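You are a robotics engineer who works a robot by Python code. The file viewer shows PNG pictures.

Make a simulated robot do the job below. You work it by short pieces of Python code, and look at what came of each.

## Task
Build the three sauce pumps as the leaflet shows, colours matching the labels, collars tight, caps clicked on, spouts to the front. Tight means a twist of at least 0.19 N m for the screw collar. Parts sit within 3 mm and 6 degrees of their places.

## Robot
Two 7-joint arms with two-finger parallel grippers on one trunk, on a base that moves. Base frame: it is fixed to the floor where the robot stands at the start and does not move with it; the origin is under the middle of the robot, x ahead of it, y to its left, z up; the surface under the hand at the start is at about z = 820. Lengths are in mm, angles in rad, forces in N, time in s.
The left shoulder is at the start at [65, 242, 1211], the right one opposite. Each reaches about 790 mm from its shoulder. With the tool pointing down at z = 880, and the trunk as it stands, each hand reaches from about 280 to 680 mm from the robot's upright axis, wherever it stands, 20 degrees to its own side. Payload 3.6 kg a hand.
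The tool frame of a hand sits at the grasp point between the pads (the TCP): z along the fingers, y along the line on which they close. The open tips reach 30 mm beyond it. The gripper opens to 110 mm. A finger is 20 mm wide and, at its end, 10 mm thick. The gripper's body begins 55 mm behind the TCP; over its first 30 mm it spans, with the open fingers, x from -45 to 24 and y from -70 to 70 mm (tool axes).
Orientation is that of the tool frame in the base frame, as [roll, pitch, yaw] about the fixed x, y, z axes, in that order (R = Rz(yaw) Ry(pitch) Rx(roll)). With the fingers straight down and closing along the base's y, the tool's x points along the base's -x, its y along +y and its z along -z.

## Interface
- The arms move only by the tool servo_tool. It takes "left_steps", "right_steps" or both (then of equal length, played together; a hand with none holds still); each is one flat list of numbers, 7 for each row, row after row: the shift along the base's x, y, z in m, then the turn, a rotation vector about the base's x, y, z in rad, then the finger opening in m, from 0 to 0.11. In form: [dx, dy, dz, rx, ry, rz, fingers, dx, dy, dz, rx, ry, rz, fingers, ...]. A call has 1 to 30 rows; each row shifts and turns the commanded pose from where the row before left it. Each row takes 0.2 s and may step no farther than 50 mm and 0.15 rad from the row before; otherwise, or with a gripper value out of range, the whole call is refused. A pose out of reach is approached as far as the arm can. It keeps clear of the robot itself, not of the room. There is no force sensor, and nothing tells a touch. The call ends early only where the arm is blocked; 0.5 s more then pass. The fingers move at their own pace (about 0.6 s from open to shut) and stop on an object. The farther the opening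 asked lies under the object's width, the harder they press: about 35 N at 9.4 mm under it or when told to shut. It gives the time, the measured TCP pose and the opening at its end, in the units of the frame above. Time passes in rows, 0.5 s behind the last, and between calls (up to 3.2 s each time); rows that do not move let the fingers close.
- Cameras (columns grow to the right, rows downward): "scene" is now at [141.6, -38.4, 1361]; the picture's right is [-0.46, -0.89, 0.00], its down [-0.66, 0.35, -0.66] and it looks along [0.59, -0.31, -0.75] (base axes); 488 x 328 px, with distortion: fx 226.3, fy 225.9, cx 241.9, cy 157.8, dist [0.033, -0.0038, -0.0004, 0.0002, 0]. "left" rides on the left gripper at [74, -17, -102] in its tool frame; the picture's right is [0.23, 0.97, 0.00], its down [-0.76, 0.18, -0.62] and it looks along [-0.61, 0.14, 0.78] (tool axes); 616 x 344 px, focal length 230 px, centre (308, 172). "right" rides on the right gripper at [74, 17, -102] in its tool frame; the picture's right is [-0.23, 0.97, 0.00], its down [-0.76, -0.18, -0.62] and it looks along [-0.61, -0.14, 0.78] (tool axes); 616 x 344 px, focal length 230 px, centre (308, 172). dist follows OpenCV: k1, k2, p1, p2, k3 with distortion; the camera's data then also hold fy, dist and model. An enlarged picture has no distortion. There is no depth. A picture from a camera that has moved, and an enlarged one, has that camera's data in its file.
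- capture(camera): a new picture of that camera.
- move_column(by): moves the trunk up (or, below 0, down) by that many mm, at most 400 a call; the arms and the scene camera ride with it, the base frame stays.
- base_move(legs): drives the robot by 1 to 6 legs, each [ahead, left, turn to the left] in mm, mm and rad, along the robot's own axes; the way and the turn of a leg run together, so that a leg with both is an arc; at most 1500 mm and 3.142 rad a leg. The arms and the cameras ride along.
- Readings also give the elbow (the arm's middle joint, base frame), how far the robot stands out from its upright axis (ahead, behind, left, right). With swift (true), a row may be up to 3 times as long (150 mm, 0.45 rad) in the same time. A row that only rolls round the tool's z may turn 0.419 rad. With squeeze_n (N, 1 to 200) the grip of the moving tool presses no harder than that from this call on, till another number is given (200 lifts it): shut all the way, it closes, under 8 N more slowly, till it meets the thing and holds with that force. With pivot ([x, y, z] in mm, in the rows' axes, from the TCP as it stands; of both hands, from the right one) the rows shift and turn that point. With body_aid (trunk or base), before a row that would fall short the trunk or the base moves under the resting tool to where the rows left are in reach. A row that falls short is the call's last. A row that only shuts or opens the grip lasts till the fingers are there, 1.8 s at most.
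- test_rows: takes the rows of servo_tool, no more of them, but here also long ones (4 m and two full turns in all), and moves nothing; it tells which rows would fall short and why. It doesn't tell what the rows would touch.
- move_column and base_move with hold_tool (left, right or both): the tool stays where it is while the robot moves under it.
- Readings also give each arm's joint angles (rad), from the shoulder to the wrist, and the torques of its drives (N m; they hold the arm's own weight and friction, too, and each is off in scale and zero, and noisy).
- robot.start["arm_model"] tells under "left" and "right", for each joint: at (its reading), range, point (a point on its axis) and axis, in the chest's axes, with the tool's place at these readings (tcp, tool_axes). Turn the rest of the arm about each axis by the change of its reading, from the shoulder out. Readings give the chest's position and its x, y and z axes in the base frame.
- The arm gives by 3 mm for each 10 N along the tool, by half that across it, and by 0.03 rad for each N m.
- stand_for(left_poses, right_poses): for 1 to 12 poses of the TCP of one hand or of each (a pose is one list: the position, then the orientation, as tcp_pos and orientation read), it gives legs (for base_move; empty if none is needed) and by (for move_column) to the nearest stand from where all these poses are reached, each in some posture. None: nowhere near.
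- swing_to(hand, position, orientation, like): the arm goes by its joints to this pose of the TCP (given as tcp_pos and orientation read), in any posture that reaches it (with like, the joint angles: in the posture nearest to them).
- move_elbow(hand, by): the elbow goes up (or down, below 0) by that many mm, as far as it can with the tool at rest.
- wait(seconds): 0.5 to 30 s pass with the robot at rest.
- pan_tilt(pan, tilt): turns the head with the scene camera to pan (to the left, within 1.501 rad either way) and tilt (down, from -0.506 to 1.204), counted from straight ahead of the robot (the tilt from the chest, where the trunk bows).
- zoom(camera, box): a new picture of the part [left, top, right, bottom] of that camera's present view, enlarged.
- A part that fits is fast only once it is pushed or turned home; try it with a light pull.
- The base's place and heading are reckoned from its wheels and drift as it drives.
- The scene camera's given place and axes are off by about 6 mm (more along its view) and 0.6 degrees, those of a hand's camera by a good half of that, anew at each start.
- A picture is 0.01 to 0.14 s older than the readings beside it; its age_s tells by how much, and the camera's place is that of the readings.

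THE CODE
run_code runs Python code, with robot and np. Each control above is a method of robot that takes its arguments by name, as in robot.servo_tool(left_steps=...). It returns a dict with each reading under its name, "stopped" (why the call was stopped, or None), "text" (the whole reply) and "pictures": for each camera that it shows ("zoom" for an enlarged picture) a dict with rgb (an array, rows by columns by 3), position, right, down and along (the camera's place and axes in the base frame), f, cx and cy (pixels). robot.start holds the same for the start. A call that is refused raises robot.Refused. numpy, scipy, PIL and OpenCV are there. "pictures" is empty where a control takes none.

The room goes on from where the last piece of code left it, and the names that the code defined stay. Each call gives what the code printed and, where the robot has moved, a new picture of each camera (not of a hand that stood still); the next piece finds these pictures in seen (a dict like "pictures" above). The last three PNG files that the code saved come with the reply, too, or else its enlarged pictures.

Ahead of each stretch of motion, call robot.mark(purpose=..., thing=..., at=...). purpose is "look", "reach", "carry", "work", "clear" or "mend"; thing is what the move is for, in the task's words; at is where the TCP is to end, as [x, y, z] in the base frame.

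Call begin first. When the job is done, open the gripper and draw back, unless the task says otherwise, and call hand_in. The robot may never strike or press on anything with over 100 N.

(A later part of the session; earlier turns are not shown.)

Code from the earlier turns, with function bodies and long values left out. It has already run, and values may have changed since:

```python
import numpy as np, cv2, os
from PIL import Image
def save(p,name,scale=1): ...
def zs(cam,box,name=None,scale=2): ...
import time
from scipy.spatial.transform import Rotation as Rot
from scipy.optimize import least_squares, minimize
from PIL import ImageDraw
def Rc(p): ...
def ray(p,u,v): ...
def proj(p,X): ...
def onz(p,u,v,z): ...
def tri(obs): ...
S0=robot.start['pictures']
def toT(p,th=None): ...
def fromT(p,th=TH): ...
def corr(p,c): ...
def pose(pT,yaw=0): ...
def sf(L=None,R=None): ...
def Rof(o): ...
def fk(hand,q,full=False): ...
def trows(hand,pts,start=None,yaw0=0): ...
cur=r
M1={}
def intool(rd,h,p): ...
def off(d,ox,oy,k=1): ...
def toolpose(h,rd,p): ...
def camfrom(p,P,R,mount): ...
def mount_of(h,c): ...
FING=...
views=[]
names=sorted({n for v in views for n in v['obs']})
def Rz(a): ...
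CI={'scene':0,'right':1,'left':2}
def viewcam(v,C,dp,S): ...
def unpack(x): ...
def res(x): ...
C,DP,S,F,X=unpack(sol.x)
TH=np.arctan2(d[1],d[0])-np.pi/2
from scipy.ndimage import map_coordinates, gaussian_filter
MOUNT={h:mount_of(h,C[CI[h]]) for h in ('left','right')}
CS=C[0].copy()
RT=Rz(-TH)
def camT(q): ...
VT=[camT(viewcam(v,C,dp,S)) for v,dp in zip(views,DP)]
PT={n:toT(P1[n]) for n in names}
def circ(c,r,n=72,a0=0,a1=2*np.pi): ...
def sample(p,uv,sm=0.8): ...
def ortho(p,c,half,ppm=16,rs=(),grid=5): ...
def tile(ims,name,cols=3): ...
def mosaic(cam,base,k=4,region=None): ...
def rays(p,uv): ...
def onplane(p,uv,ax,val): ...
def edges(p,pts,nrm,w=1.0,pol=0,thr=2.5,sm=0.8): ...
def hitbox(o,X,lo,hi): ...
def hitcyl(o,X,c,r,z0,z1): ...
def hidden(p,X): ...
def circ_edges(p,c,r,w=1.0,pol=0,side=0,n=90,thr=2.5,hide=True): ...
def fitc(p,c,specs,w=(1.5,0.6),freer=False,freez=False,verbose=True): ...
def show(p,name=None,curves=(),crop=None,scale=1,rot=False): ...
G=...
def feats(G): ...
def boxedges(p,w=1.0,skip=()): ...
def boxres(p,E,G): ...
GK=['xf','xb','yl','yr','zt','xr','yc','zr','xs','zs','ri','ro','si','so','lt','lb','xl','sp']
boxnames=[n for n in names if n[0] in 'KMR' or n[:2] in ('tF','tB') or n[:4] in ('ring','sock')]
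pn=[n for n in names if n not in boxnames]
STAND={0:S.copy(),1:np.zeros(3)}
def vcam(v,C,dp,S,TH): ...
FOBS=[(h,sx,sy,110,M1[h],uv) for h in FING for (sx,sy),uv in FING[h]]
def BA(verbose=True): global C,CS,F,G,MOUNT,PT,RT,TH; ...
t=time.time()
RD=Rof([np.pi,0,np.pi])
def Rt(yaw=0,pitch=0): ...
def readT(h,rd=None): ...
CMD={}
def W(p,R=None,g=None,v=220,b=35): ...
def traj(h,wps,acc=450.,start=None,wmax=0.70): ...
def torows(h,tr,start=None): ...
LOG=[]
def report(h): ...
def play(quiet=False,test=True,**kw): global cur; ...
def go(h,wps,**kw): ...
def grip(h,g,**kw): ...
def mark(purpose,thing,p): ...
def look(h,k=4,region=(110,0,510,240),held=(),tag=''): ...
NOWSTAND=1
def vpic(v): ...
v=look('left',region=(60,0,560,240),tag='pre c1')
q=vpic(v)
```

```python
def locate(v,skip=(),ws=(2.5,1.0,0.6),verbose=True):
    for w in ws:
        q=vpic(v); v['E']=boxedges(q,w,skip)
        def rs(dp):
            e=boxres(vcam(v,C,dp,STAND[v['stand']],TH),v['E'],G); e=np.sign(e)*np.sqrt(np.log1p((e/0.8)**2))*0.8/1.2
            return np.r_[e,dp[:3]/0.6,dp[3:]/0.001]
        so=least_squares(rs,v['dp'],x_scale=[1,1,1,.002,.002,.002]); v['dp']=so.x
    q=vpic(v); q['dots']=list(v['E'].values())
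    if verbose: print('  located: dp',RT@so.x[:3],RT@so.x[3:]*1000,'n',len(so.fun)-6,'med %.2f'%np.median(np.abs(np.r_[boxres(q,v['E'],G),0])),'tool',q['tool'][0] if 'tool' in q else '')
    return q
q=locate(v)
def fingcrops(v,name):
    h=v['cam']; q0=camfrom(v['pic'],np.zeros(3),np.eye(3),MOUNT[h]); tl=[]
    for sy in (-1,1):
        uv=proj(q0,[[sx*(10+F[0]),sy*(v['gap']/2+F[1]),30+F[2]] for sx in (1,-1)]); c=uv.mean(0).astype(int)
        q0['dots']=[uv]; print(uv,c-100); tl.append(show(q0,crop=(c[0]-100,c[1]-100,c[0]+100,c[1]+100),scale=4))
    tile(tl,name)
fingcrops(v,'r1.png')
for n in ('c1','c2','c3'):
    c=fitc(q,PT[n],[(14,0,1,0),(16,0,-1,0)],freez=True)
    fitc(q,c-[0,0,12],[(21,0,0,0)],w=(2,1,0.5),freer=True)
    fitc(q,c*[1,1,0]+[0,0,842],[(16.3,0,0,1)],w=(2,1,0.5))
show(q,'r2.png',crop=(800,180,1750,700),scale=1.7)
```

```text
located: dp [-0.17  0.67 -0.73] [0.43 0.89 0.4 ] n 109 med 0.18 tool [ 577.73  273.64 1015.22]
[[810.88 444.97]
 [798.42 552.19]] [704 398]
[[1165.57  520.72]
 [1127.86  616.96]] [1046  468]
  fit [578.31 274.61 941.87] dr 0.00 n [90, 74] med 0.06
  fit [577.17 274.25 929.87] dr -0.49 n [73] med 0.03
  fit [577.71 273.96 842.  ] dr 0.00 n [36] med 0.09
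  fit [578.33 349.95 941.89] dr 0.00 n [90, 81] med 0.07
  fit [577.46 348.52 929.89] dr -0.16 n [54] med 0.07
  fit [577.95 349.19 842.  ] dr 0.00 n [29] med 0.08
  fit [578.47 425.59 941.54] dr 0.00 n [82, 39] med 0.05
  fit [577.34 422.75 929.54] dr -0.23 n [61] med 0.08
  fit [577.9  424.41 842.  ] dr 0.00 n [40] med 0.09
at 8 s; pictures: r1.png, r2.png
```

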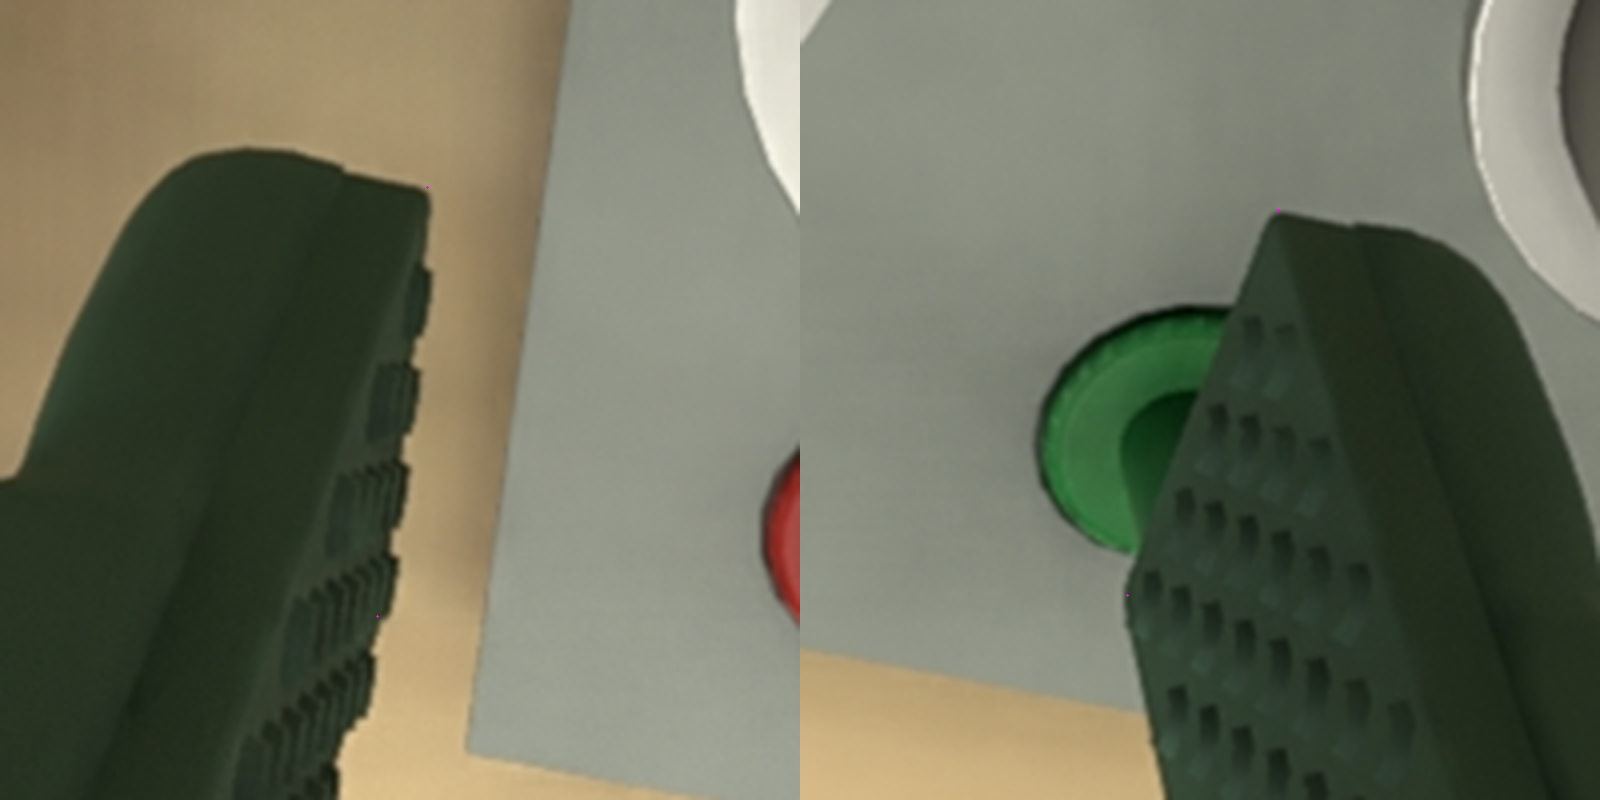

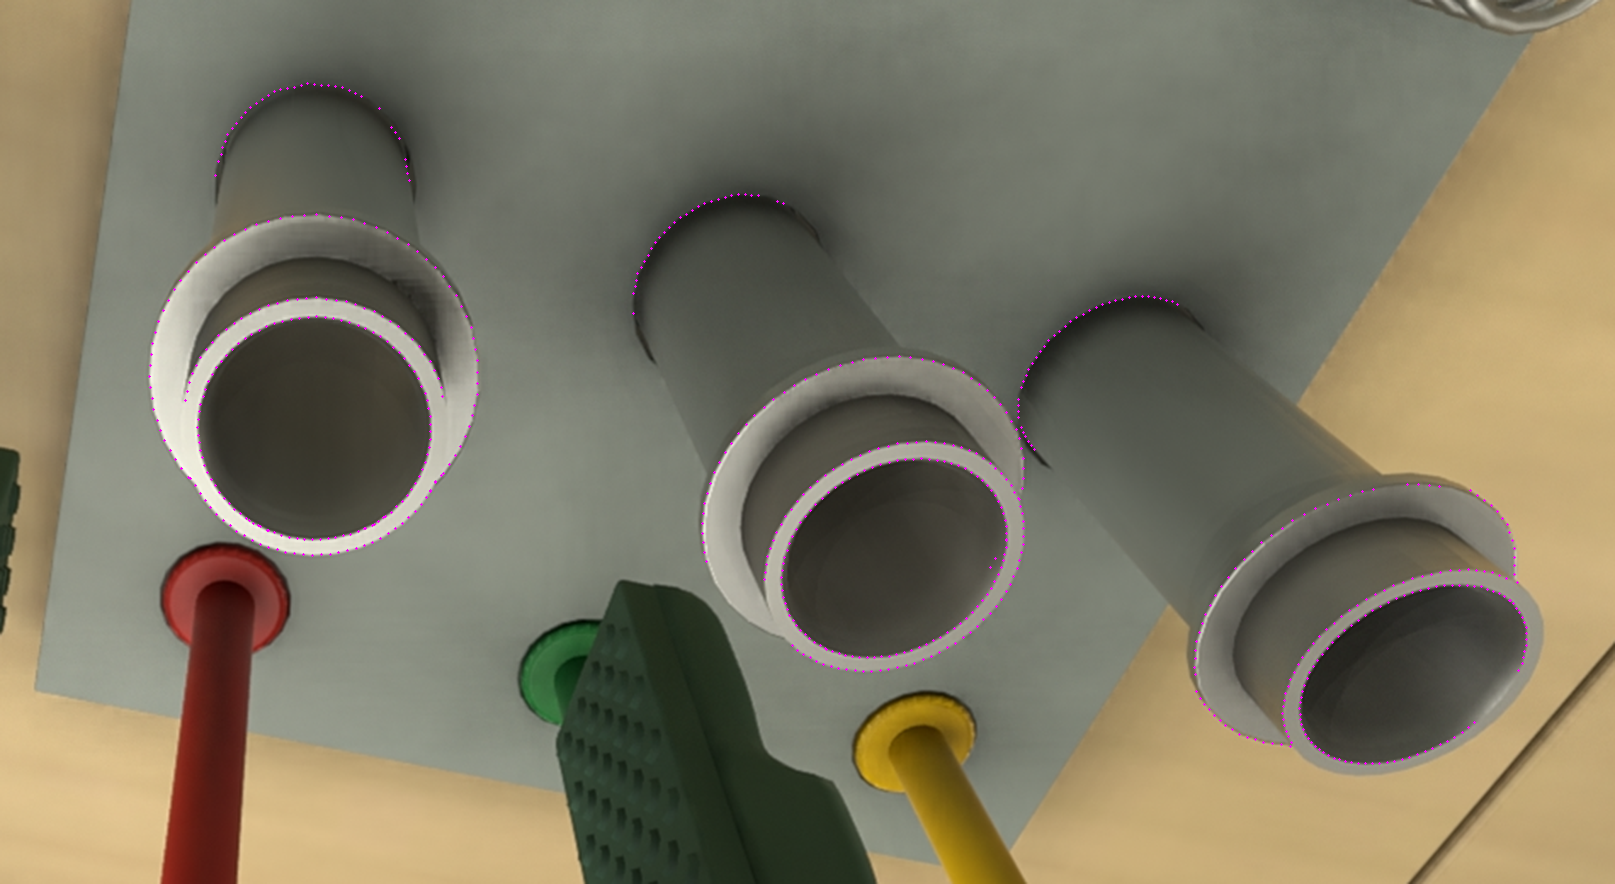

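```python
v['obs']={'rBR':(699/0.85,498/0.85),'rFL':(1546/0.85,14/0.85),'bFL':(536/0.85,91/0.85)}
views.append(v)
FOBS+=[('left',1,-1,55.2,v['pic'],(704+432/4,398+190/4)),('left',1,1,55.2,v['pic'],(1046+473/4,468+210/4))]
for vv in views:
    qq=vpic(vv)
    for n in ('c1','c2','c3'):
        if n in vv['obs'] or vv is v:
            c=fitc(qq,PT[n],[(14,0,1,0),(16,0,-1,0)],w=(1.2,0.6),verbose=False); vv['obs'][n]=tuple(proj(qq,c)[0])
    for n in ('plR','plG','plY'): vv['obs'].pop(n,None) if False else None
GK.remove('sp'); G['sp']=125.
BA()
for n in pn: print(n,PT[n],end='; ')
print(); q=vpic(v); print(q['tool'][0],CMD['left'][0],(Rot.from_matrix(q['tool'][1])*Rt().inv()).as_rotvec()*1000)
```

```text
TH -0.40385 F [-0.28  1.14 -0.05] [0.05 0.15 0.48]
[[-2.73 -1.24  0.82  0.25  0.69  0.03  0.58  0.66  0.7   0.06  0.05  0.05]
 [-3.7   0.14  5.23  0.1  -0.18  0.11  0.26  0.18  0.6   0.07  0.06  0.04]
 [-0.23  1.74 -2.53  0.07 -0.06 -0.04  0.27  0.15  0.63  0.06  0.05  0.04]]
{'xf': 558.87, 'xb': 703.32, 'yl': 168.93, 'yr': -210.55, 'zt': 943.04, 'xr': 653.26, 'yc': -20.77, 'zr': 955.36, 'xs': 583.28, 'zs': 967.37, 'ri': 17.39, 'ro': 20.94, 'si': 7.29, 'so': 10.5, 'lt': 920.25, 'lb': 870.53, 'xl': 557.97}
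scene  [ 0.16 -0.21  0.08] [-0.18  0.1  -0.21] med 0.09
right  [-0.63  0.41 -0.29] [-0.32 -0.16  0.75] med 0.14
left  [ 0.37 -0.34  0.64] [-0.44 -0.19 -0.34] med 0.13
scene  [-0.18  0.2  -0.08] [0.17 0.03 0.22] med 0.10
right  [0.12 0.02 0.23] [ 0.29 -0.07 -0.33] med 0.13
left  [ 0.31 -0.14 -0.24] [ 0.51 -0.5  -0.33] med 0.11
left pre c1 [-0.14  0.1  -0.34] [0.25 0.55 0.35] med 0.15
bFL [558.78 168.68 820.99]; bFR [ 558.9 -210.5  821. ]; ballr [458.25  39.12 836.31]; bally [458.2  -20.8  836.83]; brBL [472.62  69.11 830.11]; brFL [443.61  68.94 829.51]; c1 [578.3  274.24 942.43]; c2 [578.26 349.21 942.43]; c3 [578.22 424.   942.45]; capG [ 829.99 -379.08  843.08]; colL [980.71 248.88 853.08]; colL2 [797.3  183.74 853.08]; colR [ 935.91 -413.24  853.08]; plG [657.8  348.37 949.1 ]; plR [657.7  273.74 949.08]; plY [657.9  423.05 949.09]; rBR [687.89 239.98 841.84]; rFL [468.73 458.65 841.85]; rFR [468.54 239.4  841.85]; srBL [ 768.34 -271.42  845.97]; srFL [ 728.91 -271.05  845.98]; srFR [ 728.7 -490.2  846. ]; 
[ 577.66  273.3  1015.6 ] [ 577.3  273.8 1015. ] [1.6  1.44 2.67]
at 8 s; pictures: none, as the robot has not moved
```

```python
def sync(v,rot=True):
    q=vpic(v); h=v['cam']; P,R,_=q['tool']; print('  sync',P-CMD[h][0],(Rot.from_matrix(R)*CMD[h][1].inv()).as_rotvec()*1000)
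    CMD[h][0]=P.copy()
    if rot: CMD[h][1]=Rot.from_matrix(R)
sync(v)
RING={k:np.array([G['xr'],G['yc']+125*i,G['zr']]) for k,i in (('R',1),('Y',0),('G',-1))}
g=PT['c1']+[0,0,18]
mark('reach','first pump cylinder',g)
go('left',[W(g,Rt(),v=90)])
grip('left',0.0)
assert 26<cur['left_finger_gap']<33
tp=RING['R']+[0,0,153]
mark('carry','first pump cylinder to the ketchup opening',RING['R']+[0,0,35])
go('left',[W(g+[0,0,30],v=70),W(g+[0,0,160],b=45),W(tp)])
v=look('left',region=(110,0,510,240),held=[(22,10,140)],tag='c1 over R'); q=locate(v)
show(q,'r1.png')
```

```text
sync [ 0.36 -0.5   0.6 ] [1.6  1.44 2.67]
left t=9.7 at [576.65 274.16 961.4 ] err [-1.65 -0.07  0.97] rot [2. 3. 0.] gap 55.2 q [ 1.85  1.09 -1.96  2.04  1.98 -1.57  1.41] tq [11.15 -0.13  6.65 -1.66 -0.11 -0.15  0.2 ]
left t=10.3 at [576.96 273.96 961.9 ] err [-1.35 -0.27  1.47] rot [ 4.  2. -8.] gap 31.6 q [ 1.85  1.09 -1.96  2.04  1.98 -1.57  1.4 ] tq [11.19  0.61  6.62 -1.38  0.04 -0.21  0.17]
left t=13.2 at [ 653.17  104.26 1108.8 ] err [-0.09  0.03  0.44] rot [-5.  1. -9.] gap 31.5 q [ 2.09  0.51 -1.83  1.64  2.47 -1.79  1.62] tq [16.53  1.57  7.57 -3.62 -0.07 -0.2   0.14]
  located: dp [-0.05 -0.24  0.1 ] [ 0.44 -0.33  0.51] n 174 med 0.21 tool [ 652.82  104.14 1108.44]
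at 13 s; pictures: scene, left, r1.png
```

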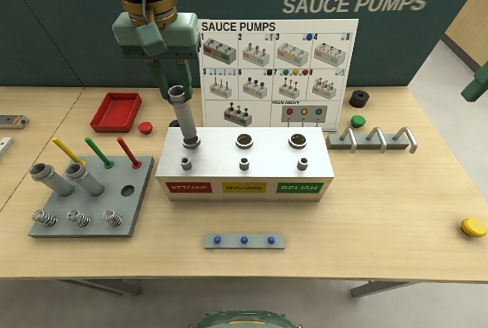

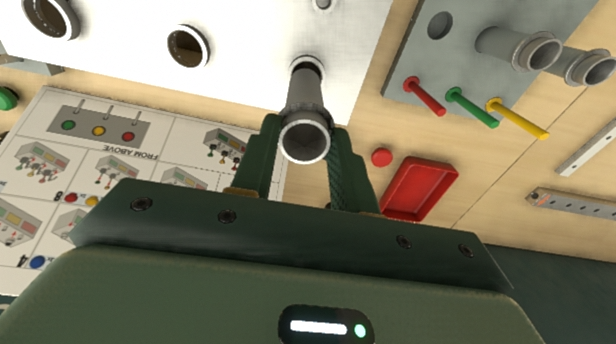

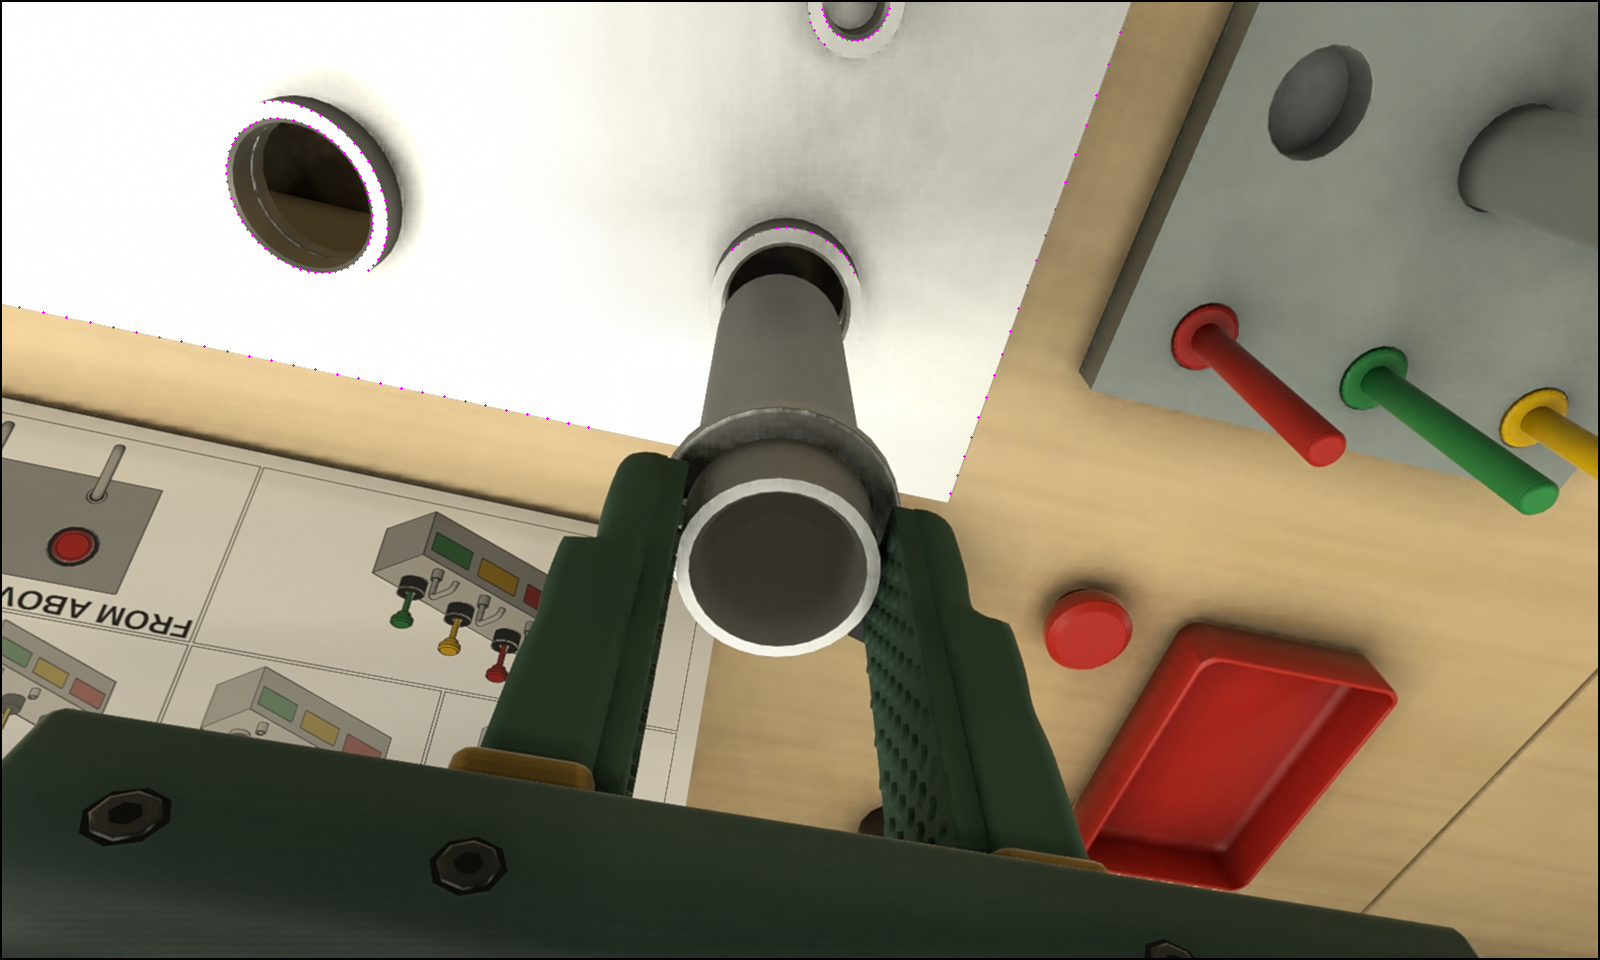

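```python
def axes_of(t):
    R=Rot.from_rotvec([t[0],t[1],0]).as_matrix(); return R[:,0],R[:,1],R[:,2]
def part_edges(p,c,t,spec,w):
    e1,e2,e3=axes_of(t); E=[]
    for f in spec:
        if f[0]=='c':
            _,r_,d,pol,side=f[:5]; a=np.linspace(0,2*np.pi,80,endpoint=False); N=np.outer(np.cos(a),e1)+np.outer(np.sin(a),e2); cc=c-d*e3; pts=cc+r_*N
            uv,ok=edges(p,pts,N,w,pol,2.5); ok&=~hidden(p,pts)
            if side:
                vv=p['position']-cc; vv=vv-e3*(vv@e3); vv/=np.linalg.norm(vv); ok&=np.sign(side)*(N@vv)>max(0.1,abs(side) if abs(side)<1 else 0)
        else:
            _,r_,d0,d1=f[:4]; vv=p['position']-c; vv=vv-e3*(vv@e3); D=np.linalg.norm(vv); vv/=D; u=np.cross(e3,vv); ca=r_/D; sa=np.sqrt(1-ca*ca)
            ds=np.linspace(d0,d1,25); N=np.r_[np.tile(ca*vv+sa*u,(25,1)),np.tile(ca*vv-sa*u,(25,1))]; pts=c-np.r_[ds,ds][:,None]*e3+r_*N
            uv,ok=edges(p,pts,N,w,0,2.0); ok&=~hidden(p,pts)
        E.append(uv[ok])
    return E
def part_res(p,c,t,spec,E):
    e1,e2,e3=axes_of(t); o=p['position']; out=[np.zeros(0)]
    for f,e in zip(spec,E):
        if not len(e): continue
        d=rays(p,e)
        if f[0]=='c':
            cc=c-f[2]*e3; X=o+d*(((cc-o)@e3)/(d@e3))[:,None]; vv=X-cc; rr=np.linalg.norm(vv,axis=1); N=vv/rr[:,None]; m=np.cross(d,np.cross(e3,N)); m/=np.linalg.norm(m,axis=1)[:,None]
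            out.append(1000*(rr-f[1])*np.abs((m*N).sum(1))/np.linalg.norm(X-o,axis=1))
        else:
            m=np.cross(d,e3); m/=np.linalg.norm(m,axis=1)[:,None]; out.append(1000*(np.abs(m@(c-o))-f[1])/np.linalg.norm(c-(f[2]+f[3])/2*e3-o))
    return np.concatenate(out)
def fitpart(ps,c,spec,t=(0,0),ws=(2,1,0.5),free=(),sz=5,stilt=0.05,sxy=20,verbose=True):
    """free: list of (feature index, field index). returns top centre, tilt, spec"""
    spec=[list(f) for f in spec]; c0=np.array(c,float); t0=np.array(t,float); x=np.r_[c,t,[spec[i][j] for i,j in free]].astype(float)
    def sp(x):
        s_=[list(f) for f in spec]
        for (i,j),val in zip(free,x[5:]): s_[i][j]=val
        return s_
    for w in ws:
        Es=[part_edges(p,x[:3],x[3:5],sp(x),w) for p in ps]
        def rs(x):
            e=np.concatenate([part_res(p,x[:3],x[3:5],sp(x),E) for p,E in zip(ps,Es)]); k=0.7*max(1,w)
            return np.r_[np.sign(e)*np.sqrt(np.log1p((e/k)**2))*k/1.2,(x[:2]-c0[:2])/sxy,(x[2]-c0[2])/sz,(x[3:5]-t0)/stilt]
        so=least_squares(rs,x,x_scale=np.r_[1,1,1,.01,.01,np.ones(len(free))]); x=so.x
    for p,E in zip(ps,Es): p.setdefault('dots',[]).extend(E)
    if verbose: print('  part top',x[:3],'tilt',x[3:5]*1000,'free',x[5:],'n',[[len(e) for e in E] for E in Es],'med',[round(float(np.median(np.abs(np.r_[part_res(p,x[:3],x[3:5],sp(x),E),0]))),2) for p,E in zip(ps,Es)],'sd',np.sqrt(np.diag(np.linalg.pinv(so.jac.T@so.jac)))[:5]*[1,1,1,1000,1000])
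    return x[:3],x[3:5],sp(x)
def along(c,t,d): return c-d*axes_of(t)[2]
def slook(X,half=45,k=6,loc=False):
    b=robot.capture(camera='scene')['pictures']['scene']
    u,v_=proj(b,RT.T@np.array(X,float))[0]
    hx,hy=(half,half) if np.isscalar(half) else half
    m=mosaic('scene',b,k,(int(max(u-hx,0)),int(max(v_-hy,0)),int(min(u+hx,488)),int(min(v_+hy,328))))
    return dict(cam='scene',pic=m,obs={},stand=NOWSTAND,pose=None,dp=np.zeros(6),E={})
vs=slook((640,40,1000),(75,65)); vs['occ']=[(RING['R'],22,960,1100)]; qs=locate(vs)
q['held']=[]; q['dots']=[]; qs['occ']=[]; qs['dots']=[]
CYL=[('c',14,0,1,0),('c',16,0,-1,0),('s',16,45,108),('c',16,115,0,1)]
top=q['tool'][0]-[0,0,19]
for L in (112,115,118):
    CYL[3]=('c',16,L,0,1); c,t,spc=fitpart([q,qs],top,CYL,free=[(3,2)],ws=(2.5,1,0.5)); print(along(c,t,spc[3][2]))
q['dots']=q['dots'][-4:]; qs['dots']=qs['dots'][-4:]
show(q,'r1.png',crop=(600,180,1000,700),scale=2); show(qs,'r2.png',scale=1.5)
```

```text
located: dp [-0.08  0.45 -0.15] [-0.32  0.09  0.39] n 416 med 0.09 tool 
  part top [ 653.39  104.05 1089.21] tilt [ -7.96 -16.74] free [116.36] n [[80, 60, 47, 34], [39, 34, 49, 30]] med [0.28, 0.3] sd [0.07 0.03 0.11 0.54 0.98]
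[655.34 103.12 972.87]
  part top [ 653.39  104.05 1089.21] tilt [ -7.95 -16.76] free [116.37] n [[80, 60, 47, 34], [39, 34, 49, 30]] med [0.28, 0.31] sd [0.07 0.03 0.11 0.54 0.98]
[655.34 103.12 972.86]
  part top [ 653.39  104.05 1089.21] tilt [ -7.96 -16.74] free [116.36] n [[80, 60, 47, 34], [39, 34, 49, 30]] med [0.28, 0.3] sd [0.07 0.03 0.11 0.54 0.98]
[655.34 103.12 972.87]
at 13 s; pictures: r1.png, r2.png
```

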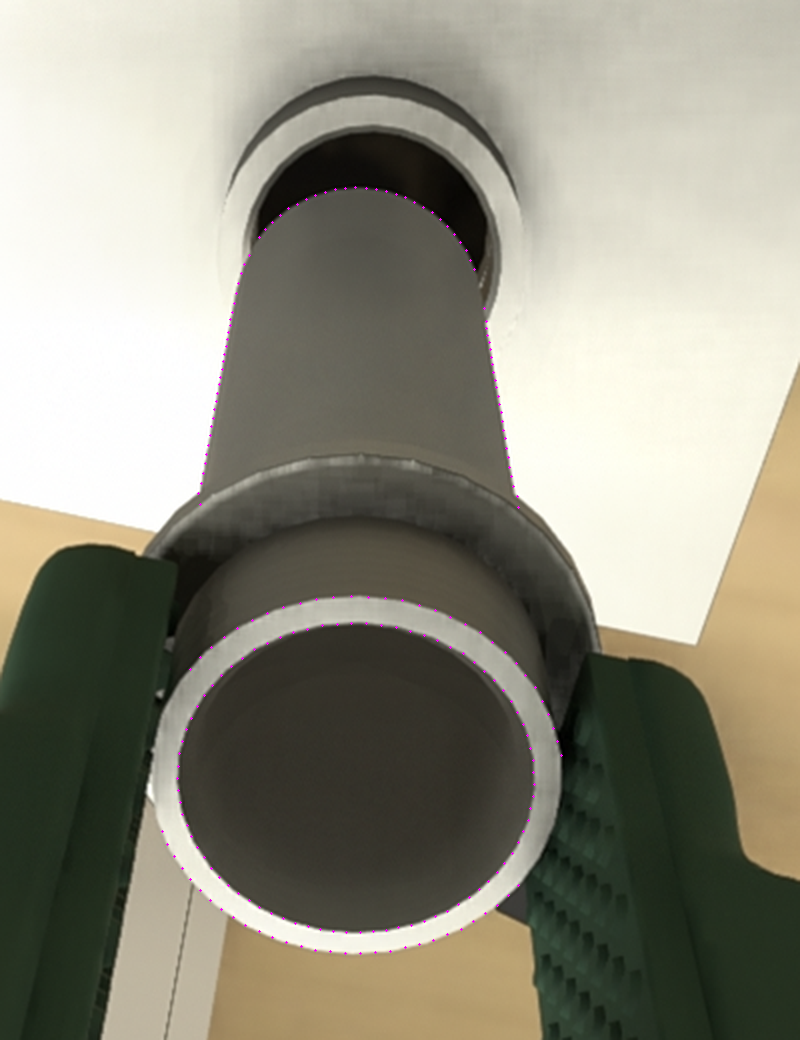

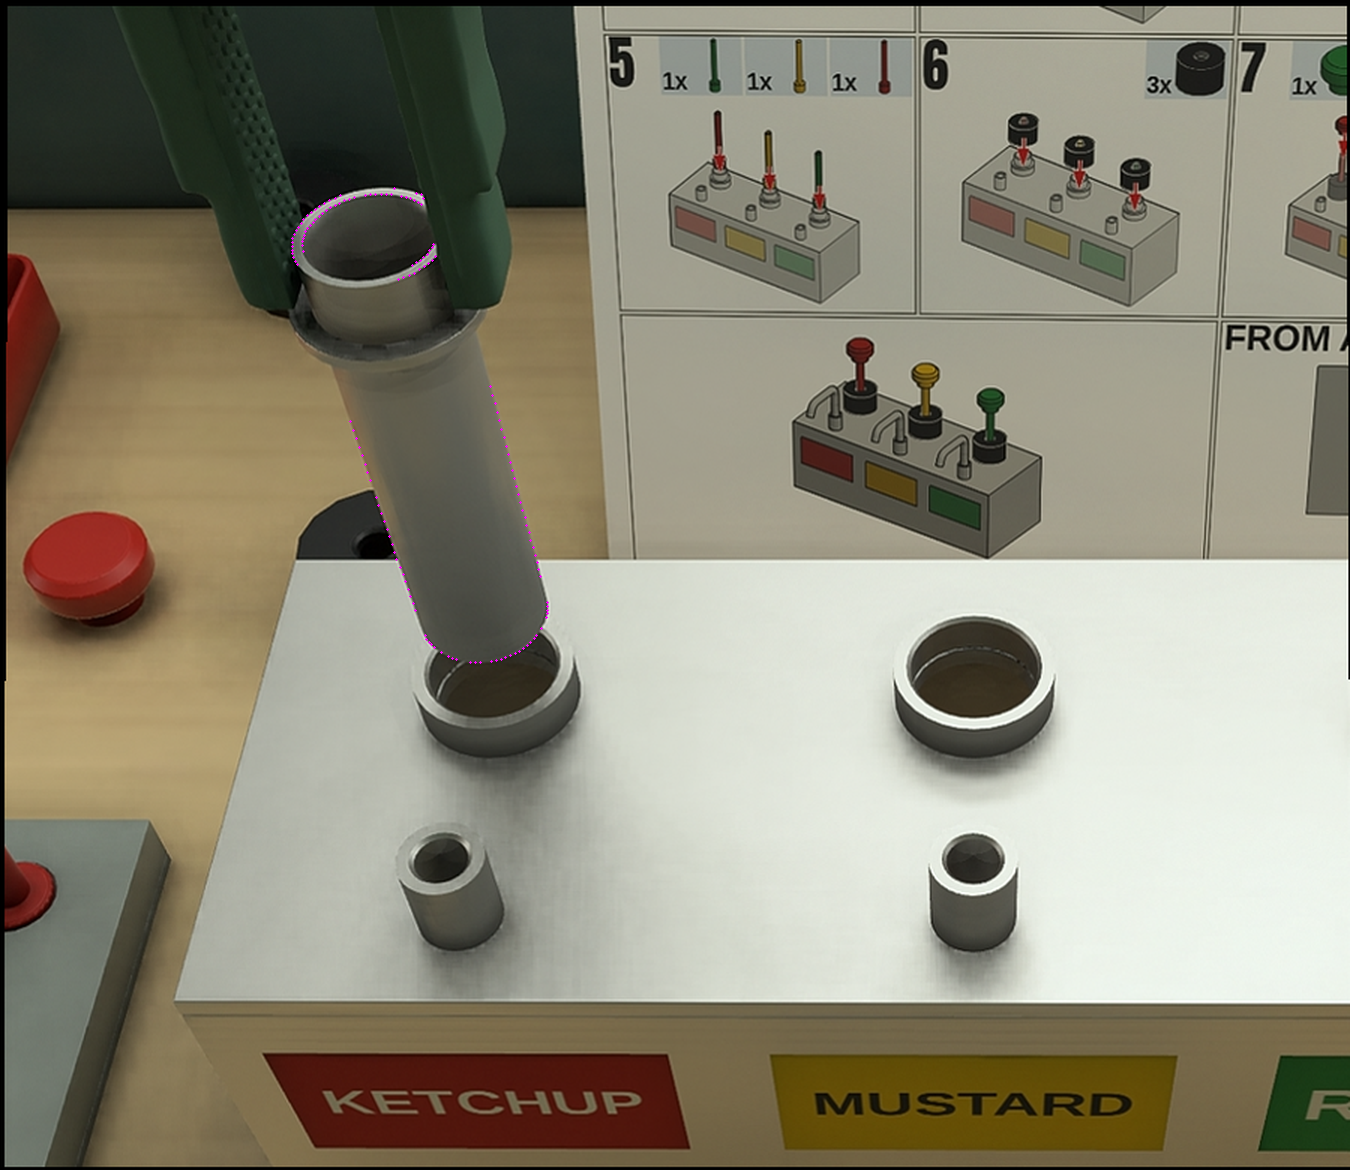

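```python
CYL[3]=('c',16,116.4,0,1)
c,t,spc=fitpart([q,qs],top,CYL,free=[(3,2),(2,1),(3,1)]); print(along(c,t,spc[3][2]))
c,t,spc=fitpart([q,qs],top,CYL,free=[(3,2),(2,1),(3,1),(0,1),(1,1)]); print(along(c,t,spc[3][2]))
c,t,spc=fitpart([q],top,CYL,free=[(3,2)]); print(along(c,t,spc[3][2]))
c,t,spc=fitpart([q],top,CYL[:2]); print(along(c,t,116))
c,t,spc=fitpart([qs],top,CYL[2:],free=[],sz=0.1); print(along(c,t,116.4))
print(q['tool'][0],(Rot.from_matrix(q['tool'][1])*Rt().inv()).as_rotvec()*1000,RING['R'])
```

```text
part top [ 653.33  104.03 1089.31] tilt [ -8.42 -15.18] free [116.29  15.92  15.86] n [[80, 60, 48, 35], [42, 39, 49, 34]] med [0.24, 0.24] sd [0.07 0.03 0.11 0.61 1.5 ]
[655.1  103.06 973.04]
  part top [ 653.01  103.96 1089.82] tilt [ -7.58 -18.32] free [116.81  15.9   15.89  13.85  15.94] n [[80, 60, 48, 35], [67, 56, 49, 34]] med [0.11, 0.22] sd [0.09 0.03 0.14 0.63 1.78]
[655.15 103.07 973.04]
  part top [ 653.54  104.07 1088.92] tilt [ -7.81 -17.71] free [117.32] n [[80, 60, 48, 35]] med [0.23] sd [0.08 0.03 0.14 0.6  1.74]
[655.62 103.16 971.62]
  part top [ 653.59  104.09 1088.83] tilt [ -9.2  -20.18] free [] n [[80, 60]] med [0.32] sd [0.17 0.04 0.29 5.83 6.4 ]
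[655.93 103.02 972.86]
  part top [ 653.49  103.93 1089.44] tilt [ -7.04 -14.88] free [] n [[48, 29]] med [0.16] sd [ 3.43  1.29  0.1  12.42 32.76]
[655.22 103.11 973.06]
[ 652.82  104.14 1108.44] [-3.25 -0.65 -6.54] [653.26 104.23 955.36]
at 13 s; pictures: none, as the robot has not moved
```

```python
def aim(h,q,c,t,d,target,tt=(0,0)):
    """command pose that brings the part's axis point at depth d onto target, with the axis upright"""
    P,R,_=q['tool']; dR=Rot.from_rotvec([tt[0],tt[1],0])*Rot.from_rotvec([t[0],t[1],0]).inv(); B=along(c,t,d)
    Pn=np.array(target)+dR.apply(P-B)
    return CMD[h][0]+(Pn-P),dR*CMD[h][1]
CYL=[('c',13.85,0,1,0),('c',15.94,0,-1,0),('s',15.9,45,108),('c',15.9,116.6,0,1)]
c,t,_=fitpart([q,qs],top,CYL)
views.append(v)
P,R=aim('left',q,c,t,116.6,RING['R']+[0,0,4]); print(P)
go('left',[W(P,R,v=40)])
v=look('left',held=[(22,10,140)],tag='c1 at R'); q=locate(v); q['held']=[]
c,t,_=fitpart([q],q['tool'][0]-[0,0,19],CYL); print(along(c,t,116.6)-RING['R'],(Rot.from_matrix(q['tool'][1])*CMD['left'][1].inv()).as_rotvec()*1000,q['tool'][0]-CMD['left'][0])
show(q,'r1.png',crop=(600,180,1000,700),scale=2)
```

```text
part top [ 653.01  103.96 1089.81] tilt [ -7.67 -18.03] free [] n [[80, 60, 48, 35], [65, 55, 48, 29]] med [0.11, 0.22] sd [0.06 0.03 0.09 0.47 0.63]
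[ 653.84  104.37 1094.52]
left t=14.3 at [ 653.17  104.26 1094.9 ] err [-0.67 -0.1   0.38] rot [-5. -2. -6.] gap 31.5 q [ 2.06  0.5  -1.84  1.63  2.45 -1.78  1.62] tq [16.74  1.72  7.61 -3.54 -0.04 -0.2   0.2 ]
  located: dp [ 0.33  0.34 -0.  ] [ 0.43 -0.43  0.  ] n 158 med 0.22 tool [ 653.23  104.35 1094.73]
  part top [ 652.64  104.19 1077.01] tilt [ 1.24 18.43] free [] n [[80, 60, 24, 29]] med [0.28] sd [0.08 0.03 0.14 0.74 0.85]
[-2.77  0.11  5.07] [-3.58 -3.71 -5.65] [-0.61 -0.02  0.22]
at 14 s; pictures: scene, left, r1.png
```

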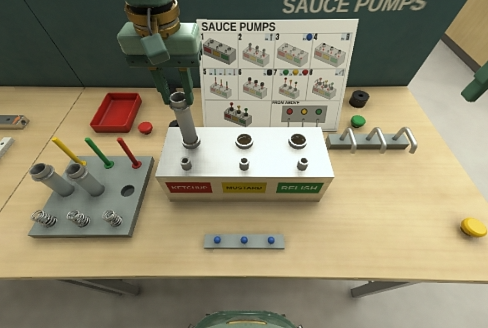

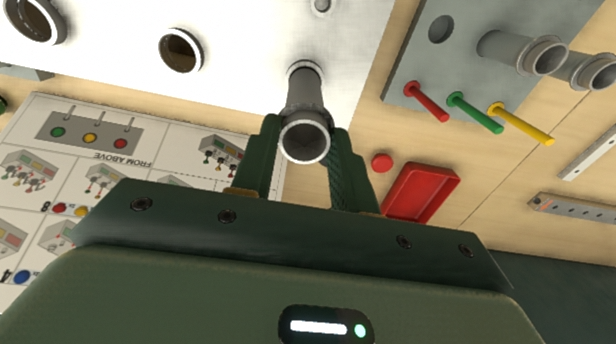

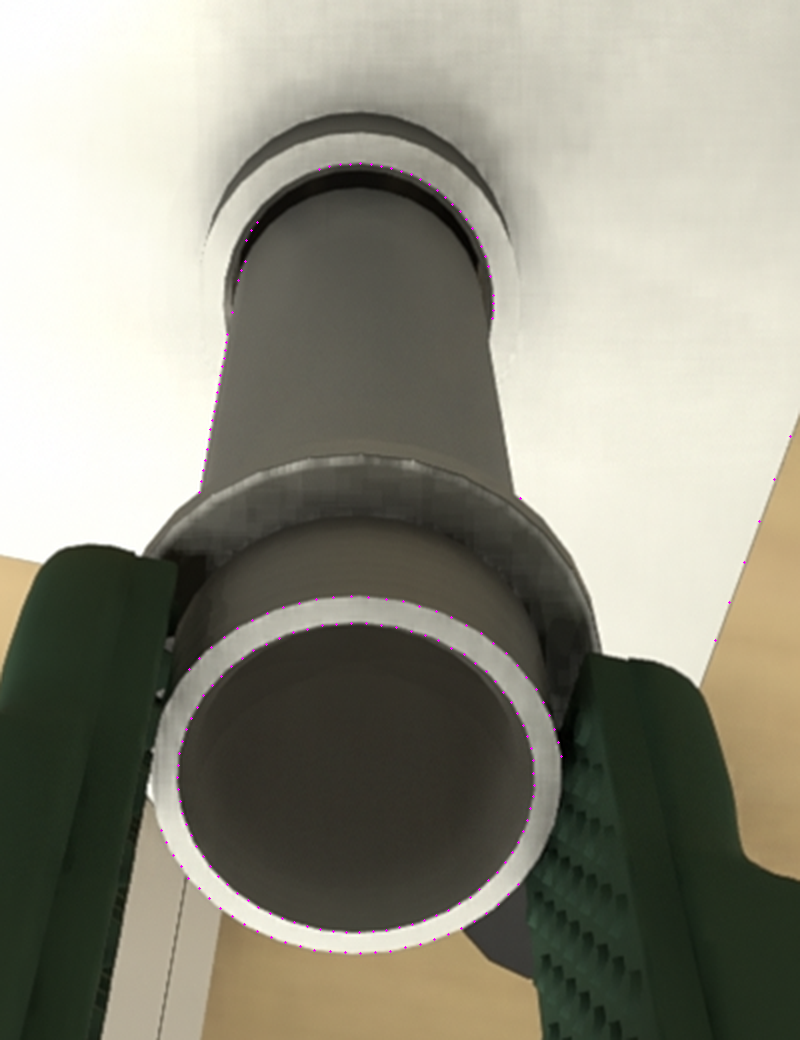

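```python
def inhand(q,c,t):
    P,R,_=q['tool']; return R.T@(c-P),R.T@axes_of(t)[2]
def outhand(q,ih):
    P,R,_=q['tool']; a=R@ih[1]; return P+R@ih[0],np.array([-a[1],a[0]])
qo=vpic(views[-1]); qo['held']=[]
c,t,_=fitpart([qo,qs],top,CYL); IH=inhand(qo,c,t); print(IH)
c,t=outhand(q,IH); e=along(c,t,116.6)-RING['R']; print(e,t*1000)
views.append(v)
assert np.linalg.norm(e[:2])<0.8
P,R=aim('left',q,c,t,116.6,RING['R']+[0,0,-8])
go('left',[W(P,R,v=25)])
```

```text
part top [ 653.01  103.96 1089.81] tilt [ -7.67 -18.03] free [] n [[80, 60, 48, 35], [65, 55, 48, 29]] med [0.11, 0.22] sd [0.06 0.03 0.09 0.47 0.63]
(array([-0.19, -0.12, 18.64]), array([ 0.02,  0.  , -1.  ]))
[0.25 0.04 4.14] [-0.22 -3.11]
left t=15.3 at [ 653.55  103.88 1082.7 ] err [-0.46 -0.42  0.32] rot [-7.  2. -6.] gap 31.5 q [ 2.04  0.5  -1.85  1.63  2.43 -1.76  1.61] tq [16.64  1.48  7.83 -3.04 -0.08 -0.12  0.14]
at 15 s; pictures: scene, left
```

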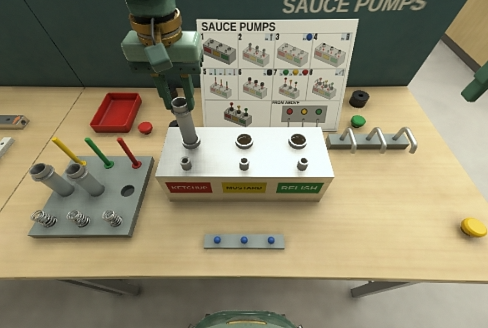

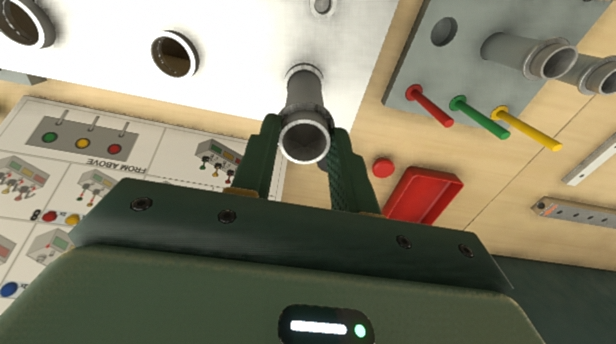

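```python
c,t,_=fitpart([qo,qs],top,CYL,verbose=False)
qs['dots']=[]
cv=[circ(along(c,t,d),21,a0=np.pi*0.6,a1=np.pi*1.6) for d in (15,18)]
u=proj(qs,c)[0]; show(qs,'r1.png',curves=[x[::1][:15] for x in cv]+[x[-15:] for x in cv]+[x[33:39] for x in cv],crop=(u[0]-90,u[1]-50,u[0]+90,u[1]+130),scale=6)
```

```text
at 15 s; pictures: r1.png
```

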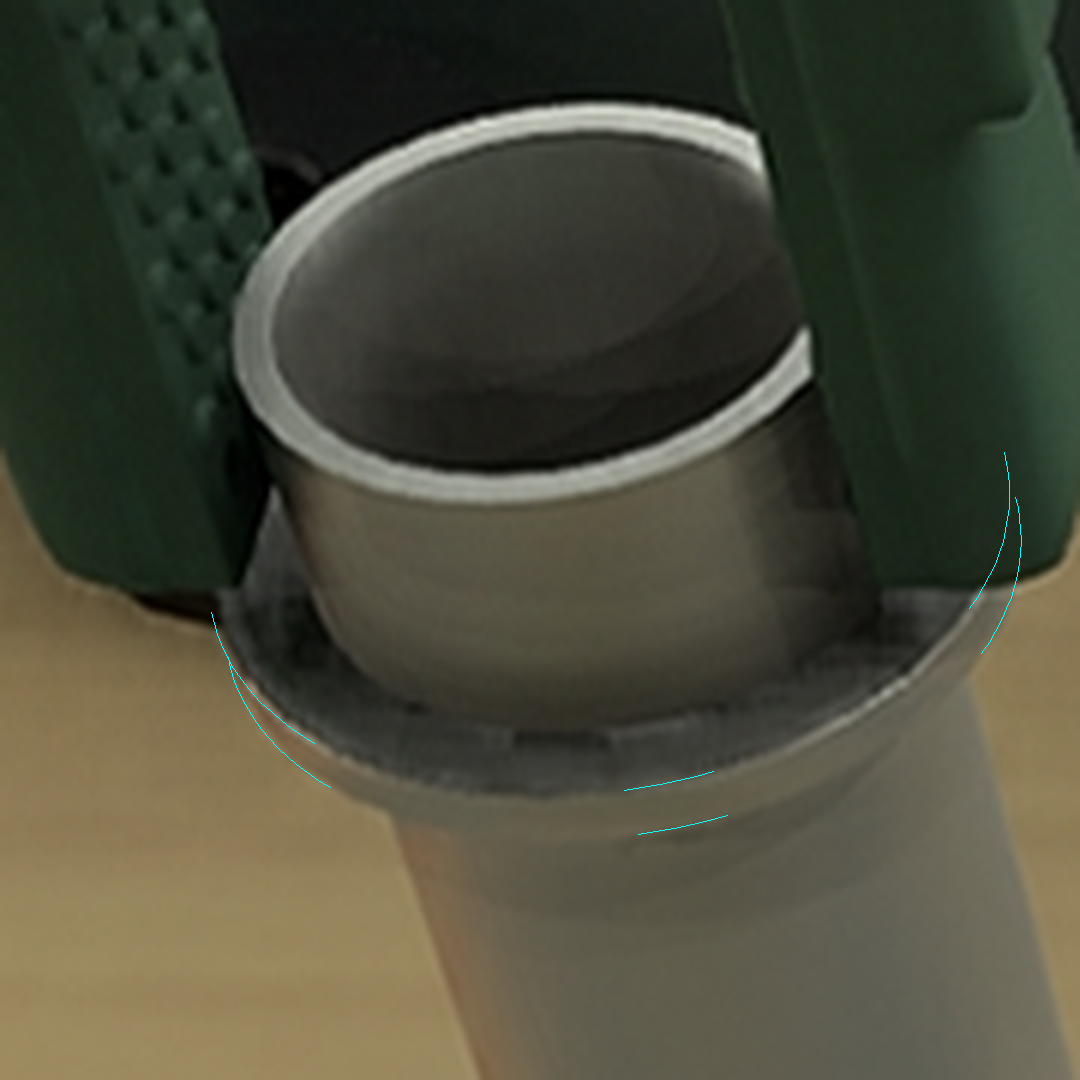

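```python
P=CMD['left'][0].copy(); zs_=RING['R'][2]+18+18.64-0.3
go('left',[W([P[0],P[1],zs_+10],v=90,b=1),W([P[0],P[1],zs_-2],v=30)])
v=look('left',region=(150,0,470,200),held=[(22,10,40)],tag='c1 seated'); q=locate(v,skip=('ri1','ro1')); q['held']=[]
c,t,_=fitpart([q],RING['R']+[0,0,18],CYL[:2]); print(c-RING['R'],inhand(q,c,t))
show(q,'r1.png')
```

```text
left t=17.1 at [652.86 105.   991.5 ] err [-1.15  0.7   1.8 ] rot [-7. -0. -6.] gap 31.5 q [ 1.85  0.5  -1.88  1.65  2.19 -1.61  1.58] tq [15.38  0.71  6.75 -2.66 -0.06 -0.26  0.22]
  located: dp [ 1.   -0.47  0.28] [1.   0.22 0.21] n 58 med 0.30 tool [653.92 104.67 992.24]
  part top [653.51 104.59 973.85] tilt [-0.49  1.46] free [] n [[80, 30]] med [0.13] sd [0.15 0.04 0.28 6.39 6.57]
[ 0.25  0.35 18.48] (array([-0.01, -0.14, 18.4 ]), array([ 0.02,  0.  , -1.  ]))
at 17 s; pictures: scene, left, r1.png
```

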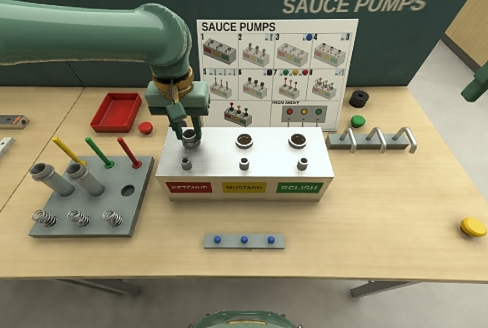

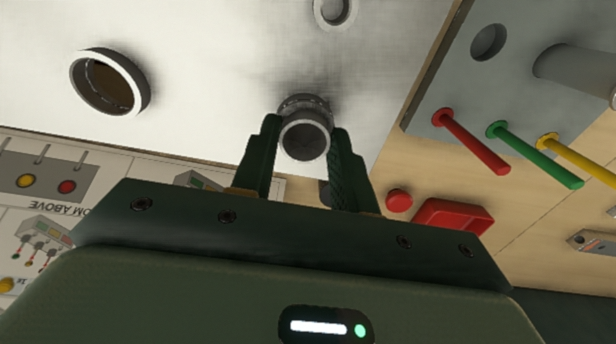

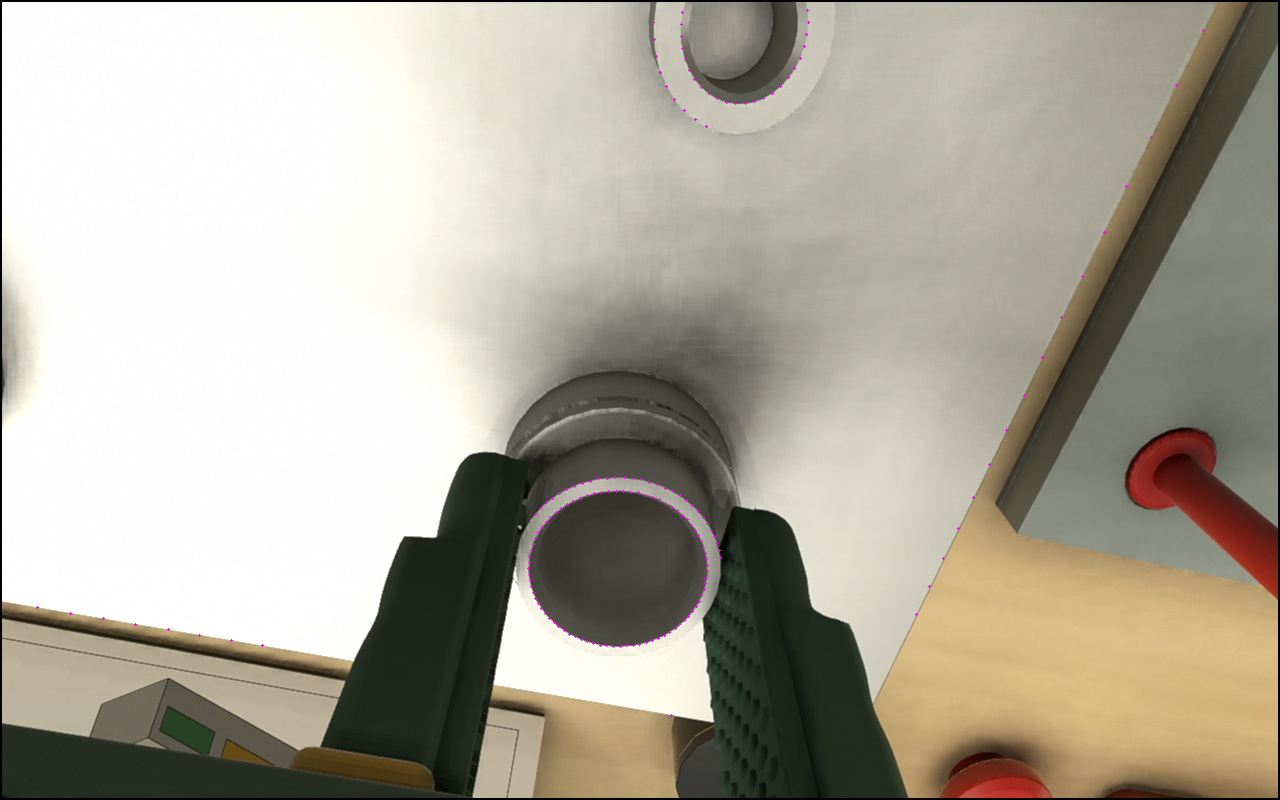

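```python
CYLTOP={}
def release(h,g,thing,up):
    mark('clear',thing,CMD[h][0]+[0,0,up]); grip(h,g,quiet=True)
def toolerr(q,h='left'):
    P,R,_=q['tool']; return P-CMD[h][0],(Rot.from_matrix(R)*CMD[h][1].inv()).as_rotvec()
def pick_cyl(n,name,k):
    P=CMD['left'][0].copy()
    mark('reach',name,PT[n]+[0,0,18])
    go('left',[W(P+[0,0,50],b=25),W(PT[n]+[0,0,85],Rt(),0.056,b=25),W(PT[n]+[0,0,55])])
    v=look('left',region=(200,20,420,170),tag='pre '+n); q=vpic(v)
    c,t,_=fitpart([q],PT[n],CYL[:2],stilt=0.005,sz=0.7); print('  tool err',toolerr(q))
    g=CMD['left'][0]+(c+[0,0,18]-q['tool'][0]); assert np.linalg.norm(g-PT[n]-[0,0,18])<4
    go('left',[W(g,v=80)],quiet=True); grip('left',0.0); assert 29<cur['left_finger_gap']<33
    mark('carry',name+' to its opening',RING[k]+[0,0,36])
    go('left',[W(g+[0,0,28],v=60),W(g+[0,0,172],b=45),W(RING[k]+[0,15,174],b=15),W(RING[k]+[0,0,151])])
def see_cyl(k):
    v=look('left',held=[(22,10,140)],tag='cyl over '+k); v['occ']=[(RING[j],22,955,975) for j in CYLTOP]; q=locate(v,skip=[a+{'R':'1','Y':'0','G':'-1'}[j] for j in CYLTOP for a in ('ri','ro')]); q['held']=[]
    vs=slook(RING[k]*[1,0.7,1]+[-10,0,45],(80,65)); vs['occ']=[(RING[k],22,960,1100)]+v['occ']; qs=locate(vs,skip=[a+{'R':'1','Y':'0','G':'-1'}[j] for j in CYLTOP for a in ('ri','ro')]); qs['occ']=[]
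    c,t,_=fitpart([q,qs],q['tool'][0]-[0,0,18.5],CYL); print('  foot',along(c,t,116.6)-RING[k],'tool err',toolerr(q))
    show(q,'r1.png'); show(qs,'r2.png'); return v,q,c,t
CYLTOP['R']=RING['R']+[0,0,18]
release('left',0.056,'first pump cylinder',40)
pick_cyl('c2','second pump cylinder','Y')
v,q,c,t=see_cyl('Y')
```

```text
left t=20.2 at [578.69 350.07 996.9 ] err [ 0.43  0.85 -0.53] rot [ 3.  4. -8.] gap 55.7 q [ 1.91  1.27 -1.9   1.97  2.11 -1.73  1.21] tq [10.28 -0.4   7.29 -1.71 -0.04 -0.17  0.19]
  part top [578.49 349.56 942.5 ] tilt [-0.58 -1.39] free [] n [[80, 68]] med [0.11] sd [0.12 0.04 0.25 4.15 4.18]
  tool err (array([-0.08,  1.08, -0.24]), array([ 0.  ,  0.  , -0.01]))
left t=22.3 at [577.98 347.91 961.4 ] err [-0.59 -0.56  0.66] rot [-1.  1. -8.] gap 31.7 q [ 1.82  1.26 -1.91  1.96  2.   -1.61  1.17] tq [10.03 -0.1   6.77 -1.45 -0.17 -0.22  0.2 ]
left t=26.7 at [ 653.21  -21.54 1106.7 ] err [-0.05 -0.78  0.34] rot [ 3. -2. -8.] gap 31.7 q [ 2.07  0.15 -1.81  1.4   2.51 -1.77  1.72] tq [17.36  3.75  7.06 -3.97  0.04 -0.22  0.16]
  located: dp [-0.49 -0.05 -0.34] [ 0.09 -0.78  0.18] n 259 med 0.26 tool [ 652.65  -20.55 1106.58]
  located: dp [-0.14  0.57 -0.06] [-0.3   0.07  0.28] n 467 med 0.10 tool 
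  part top [ 653.08  -20.67 1087.92] tilt [  2.97 -22.55] free [] n [[80, 61, 48, 33], [77, 78, 41, 31]] med [0.13, 0.1] sd [0.06 0.02 0.08 0.46 0.62]
  foot [ 2.45  0.45 15.99] tool err (array([-0.61,  0.21,  0.22]), array([ 0.  , -0.  , -0.01]))
at 27 s; pictures: scene, left, r1.png, r2.png
```

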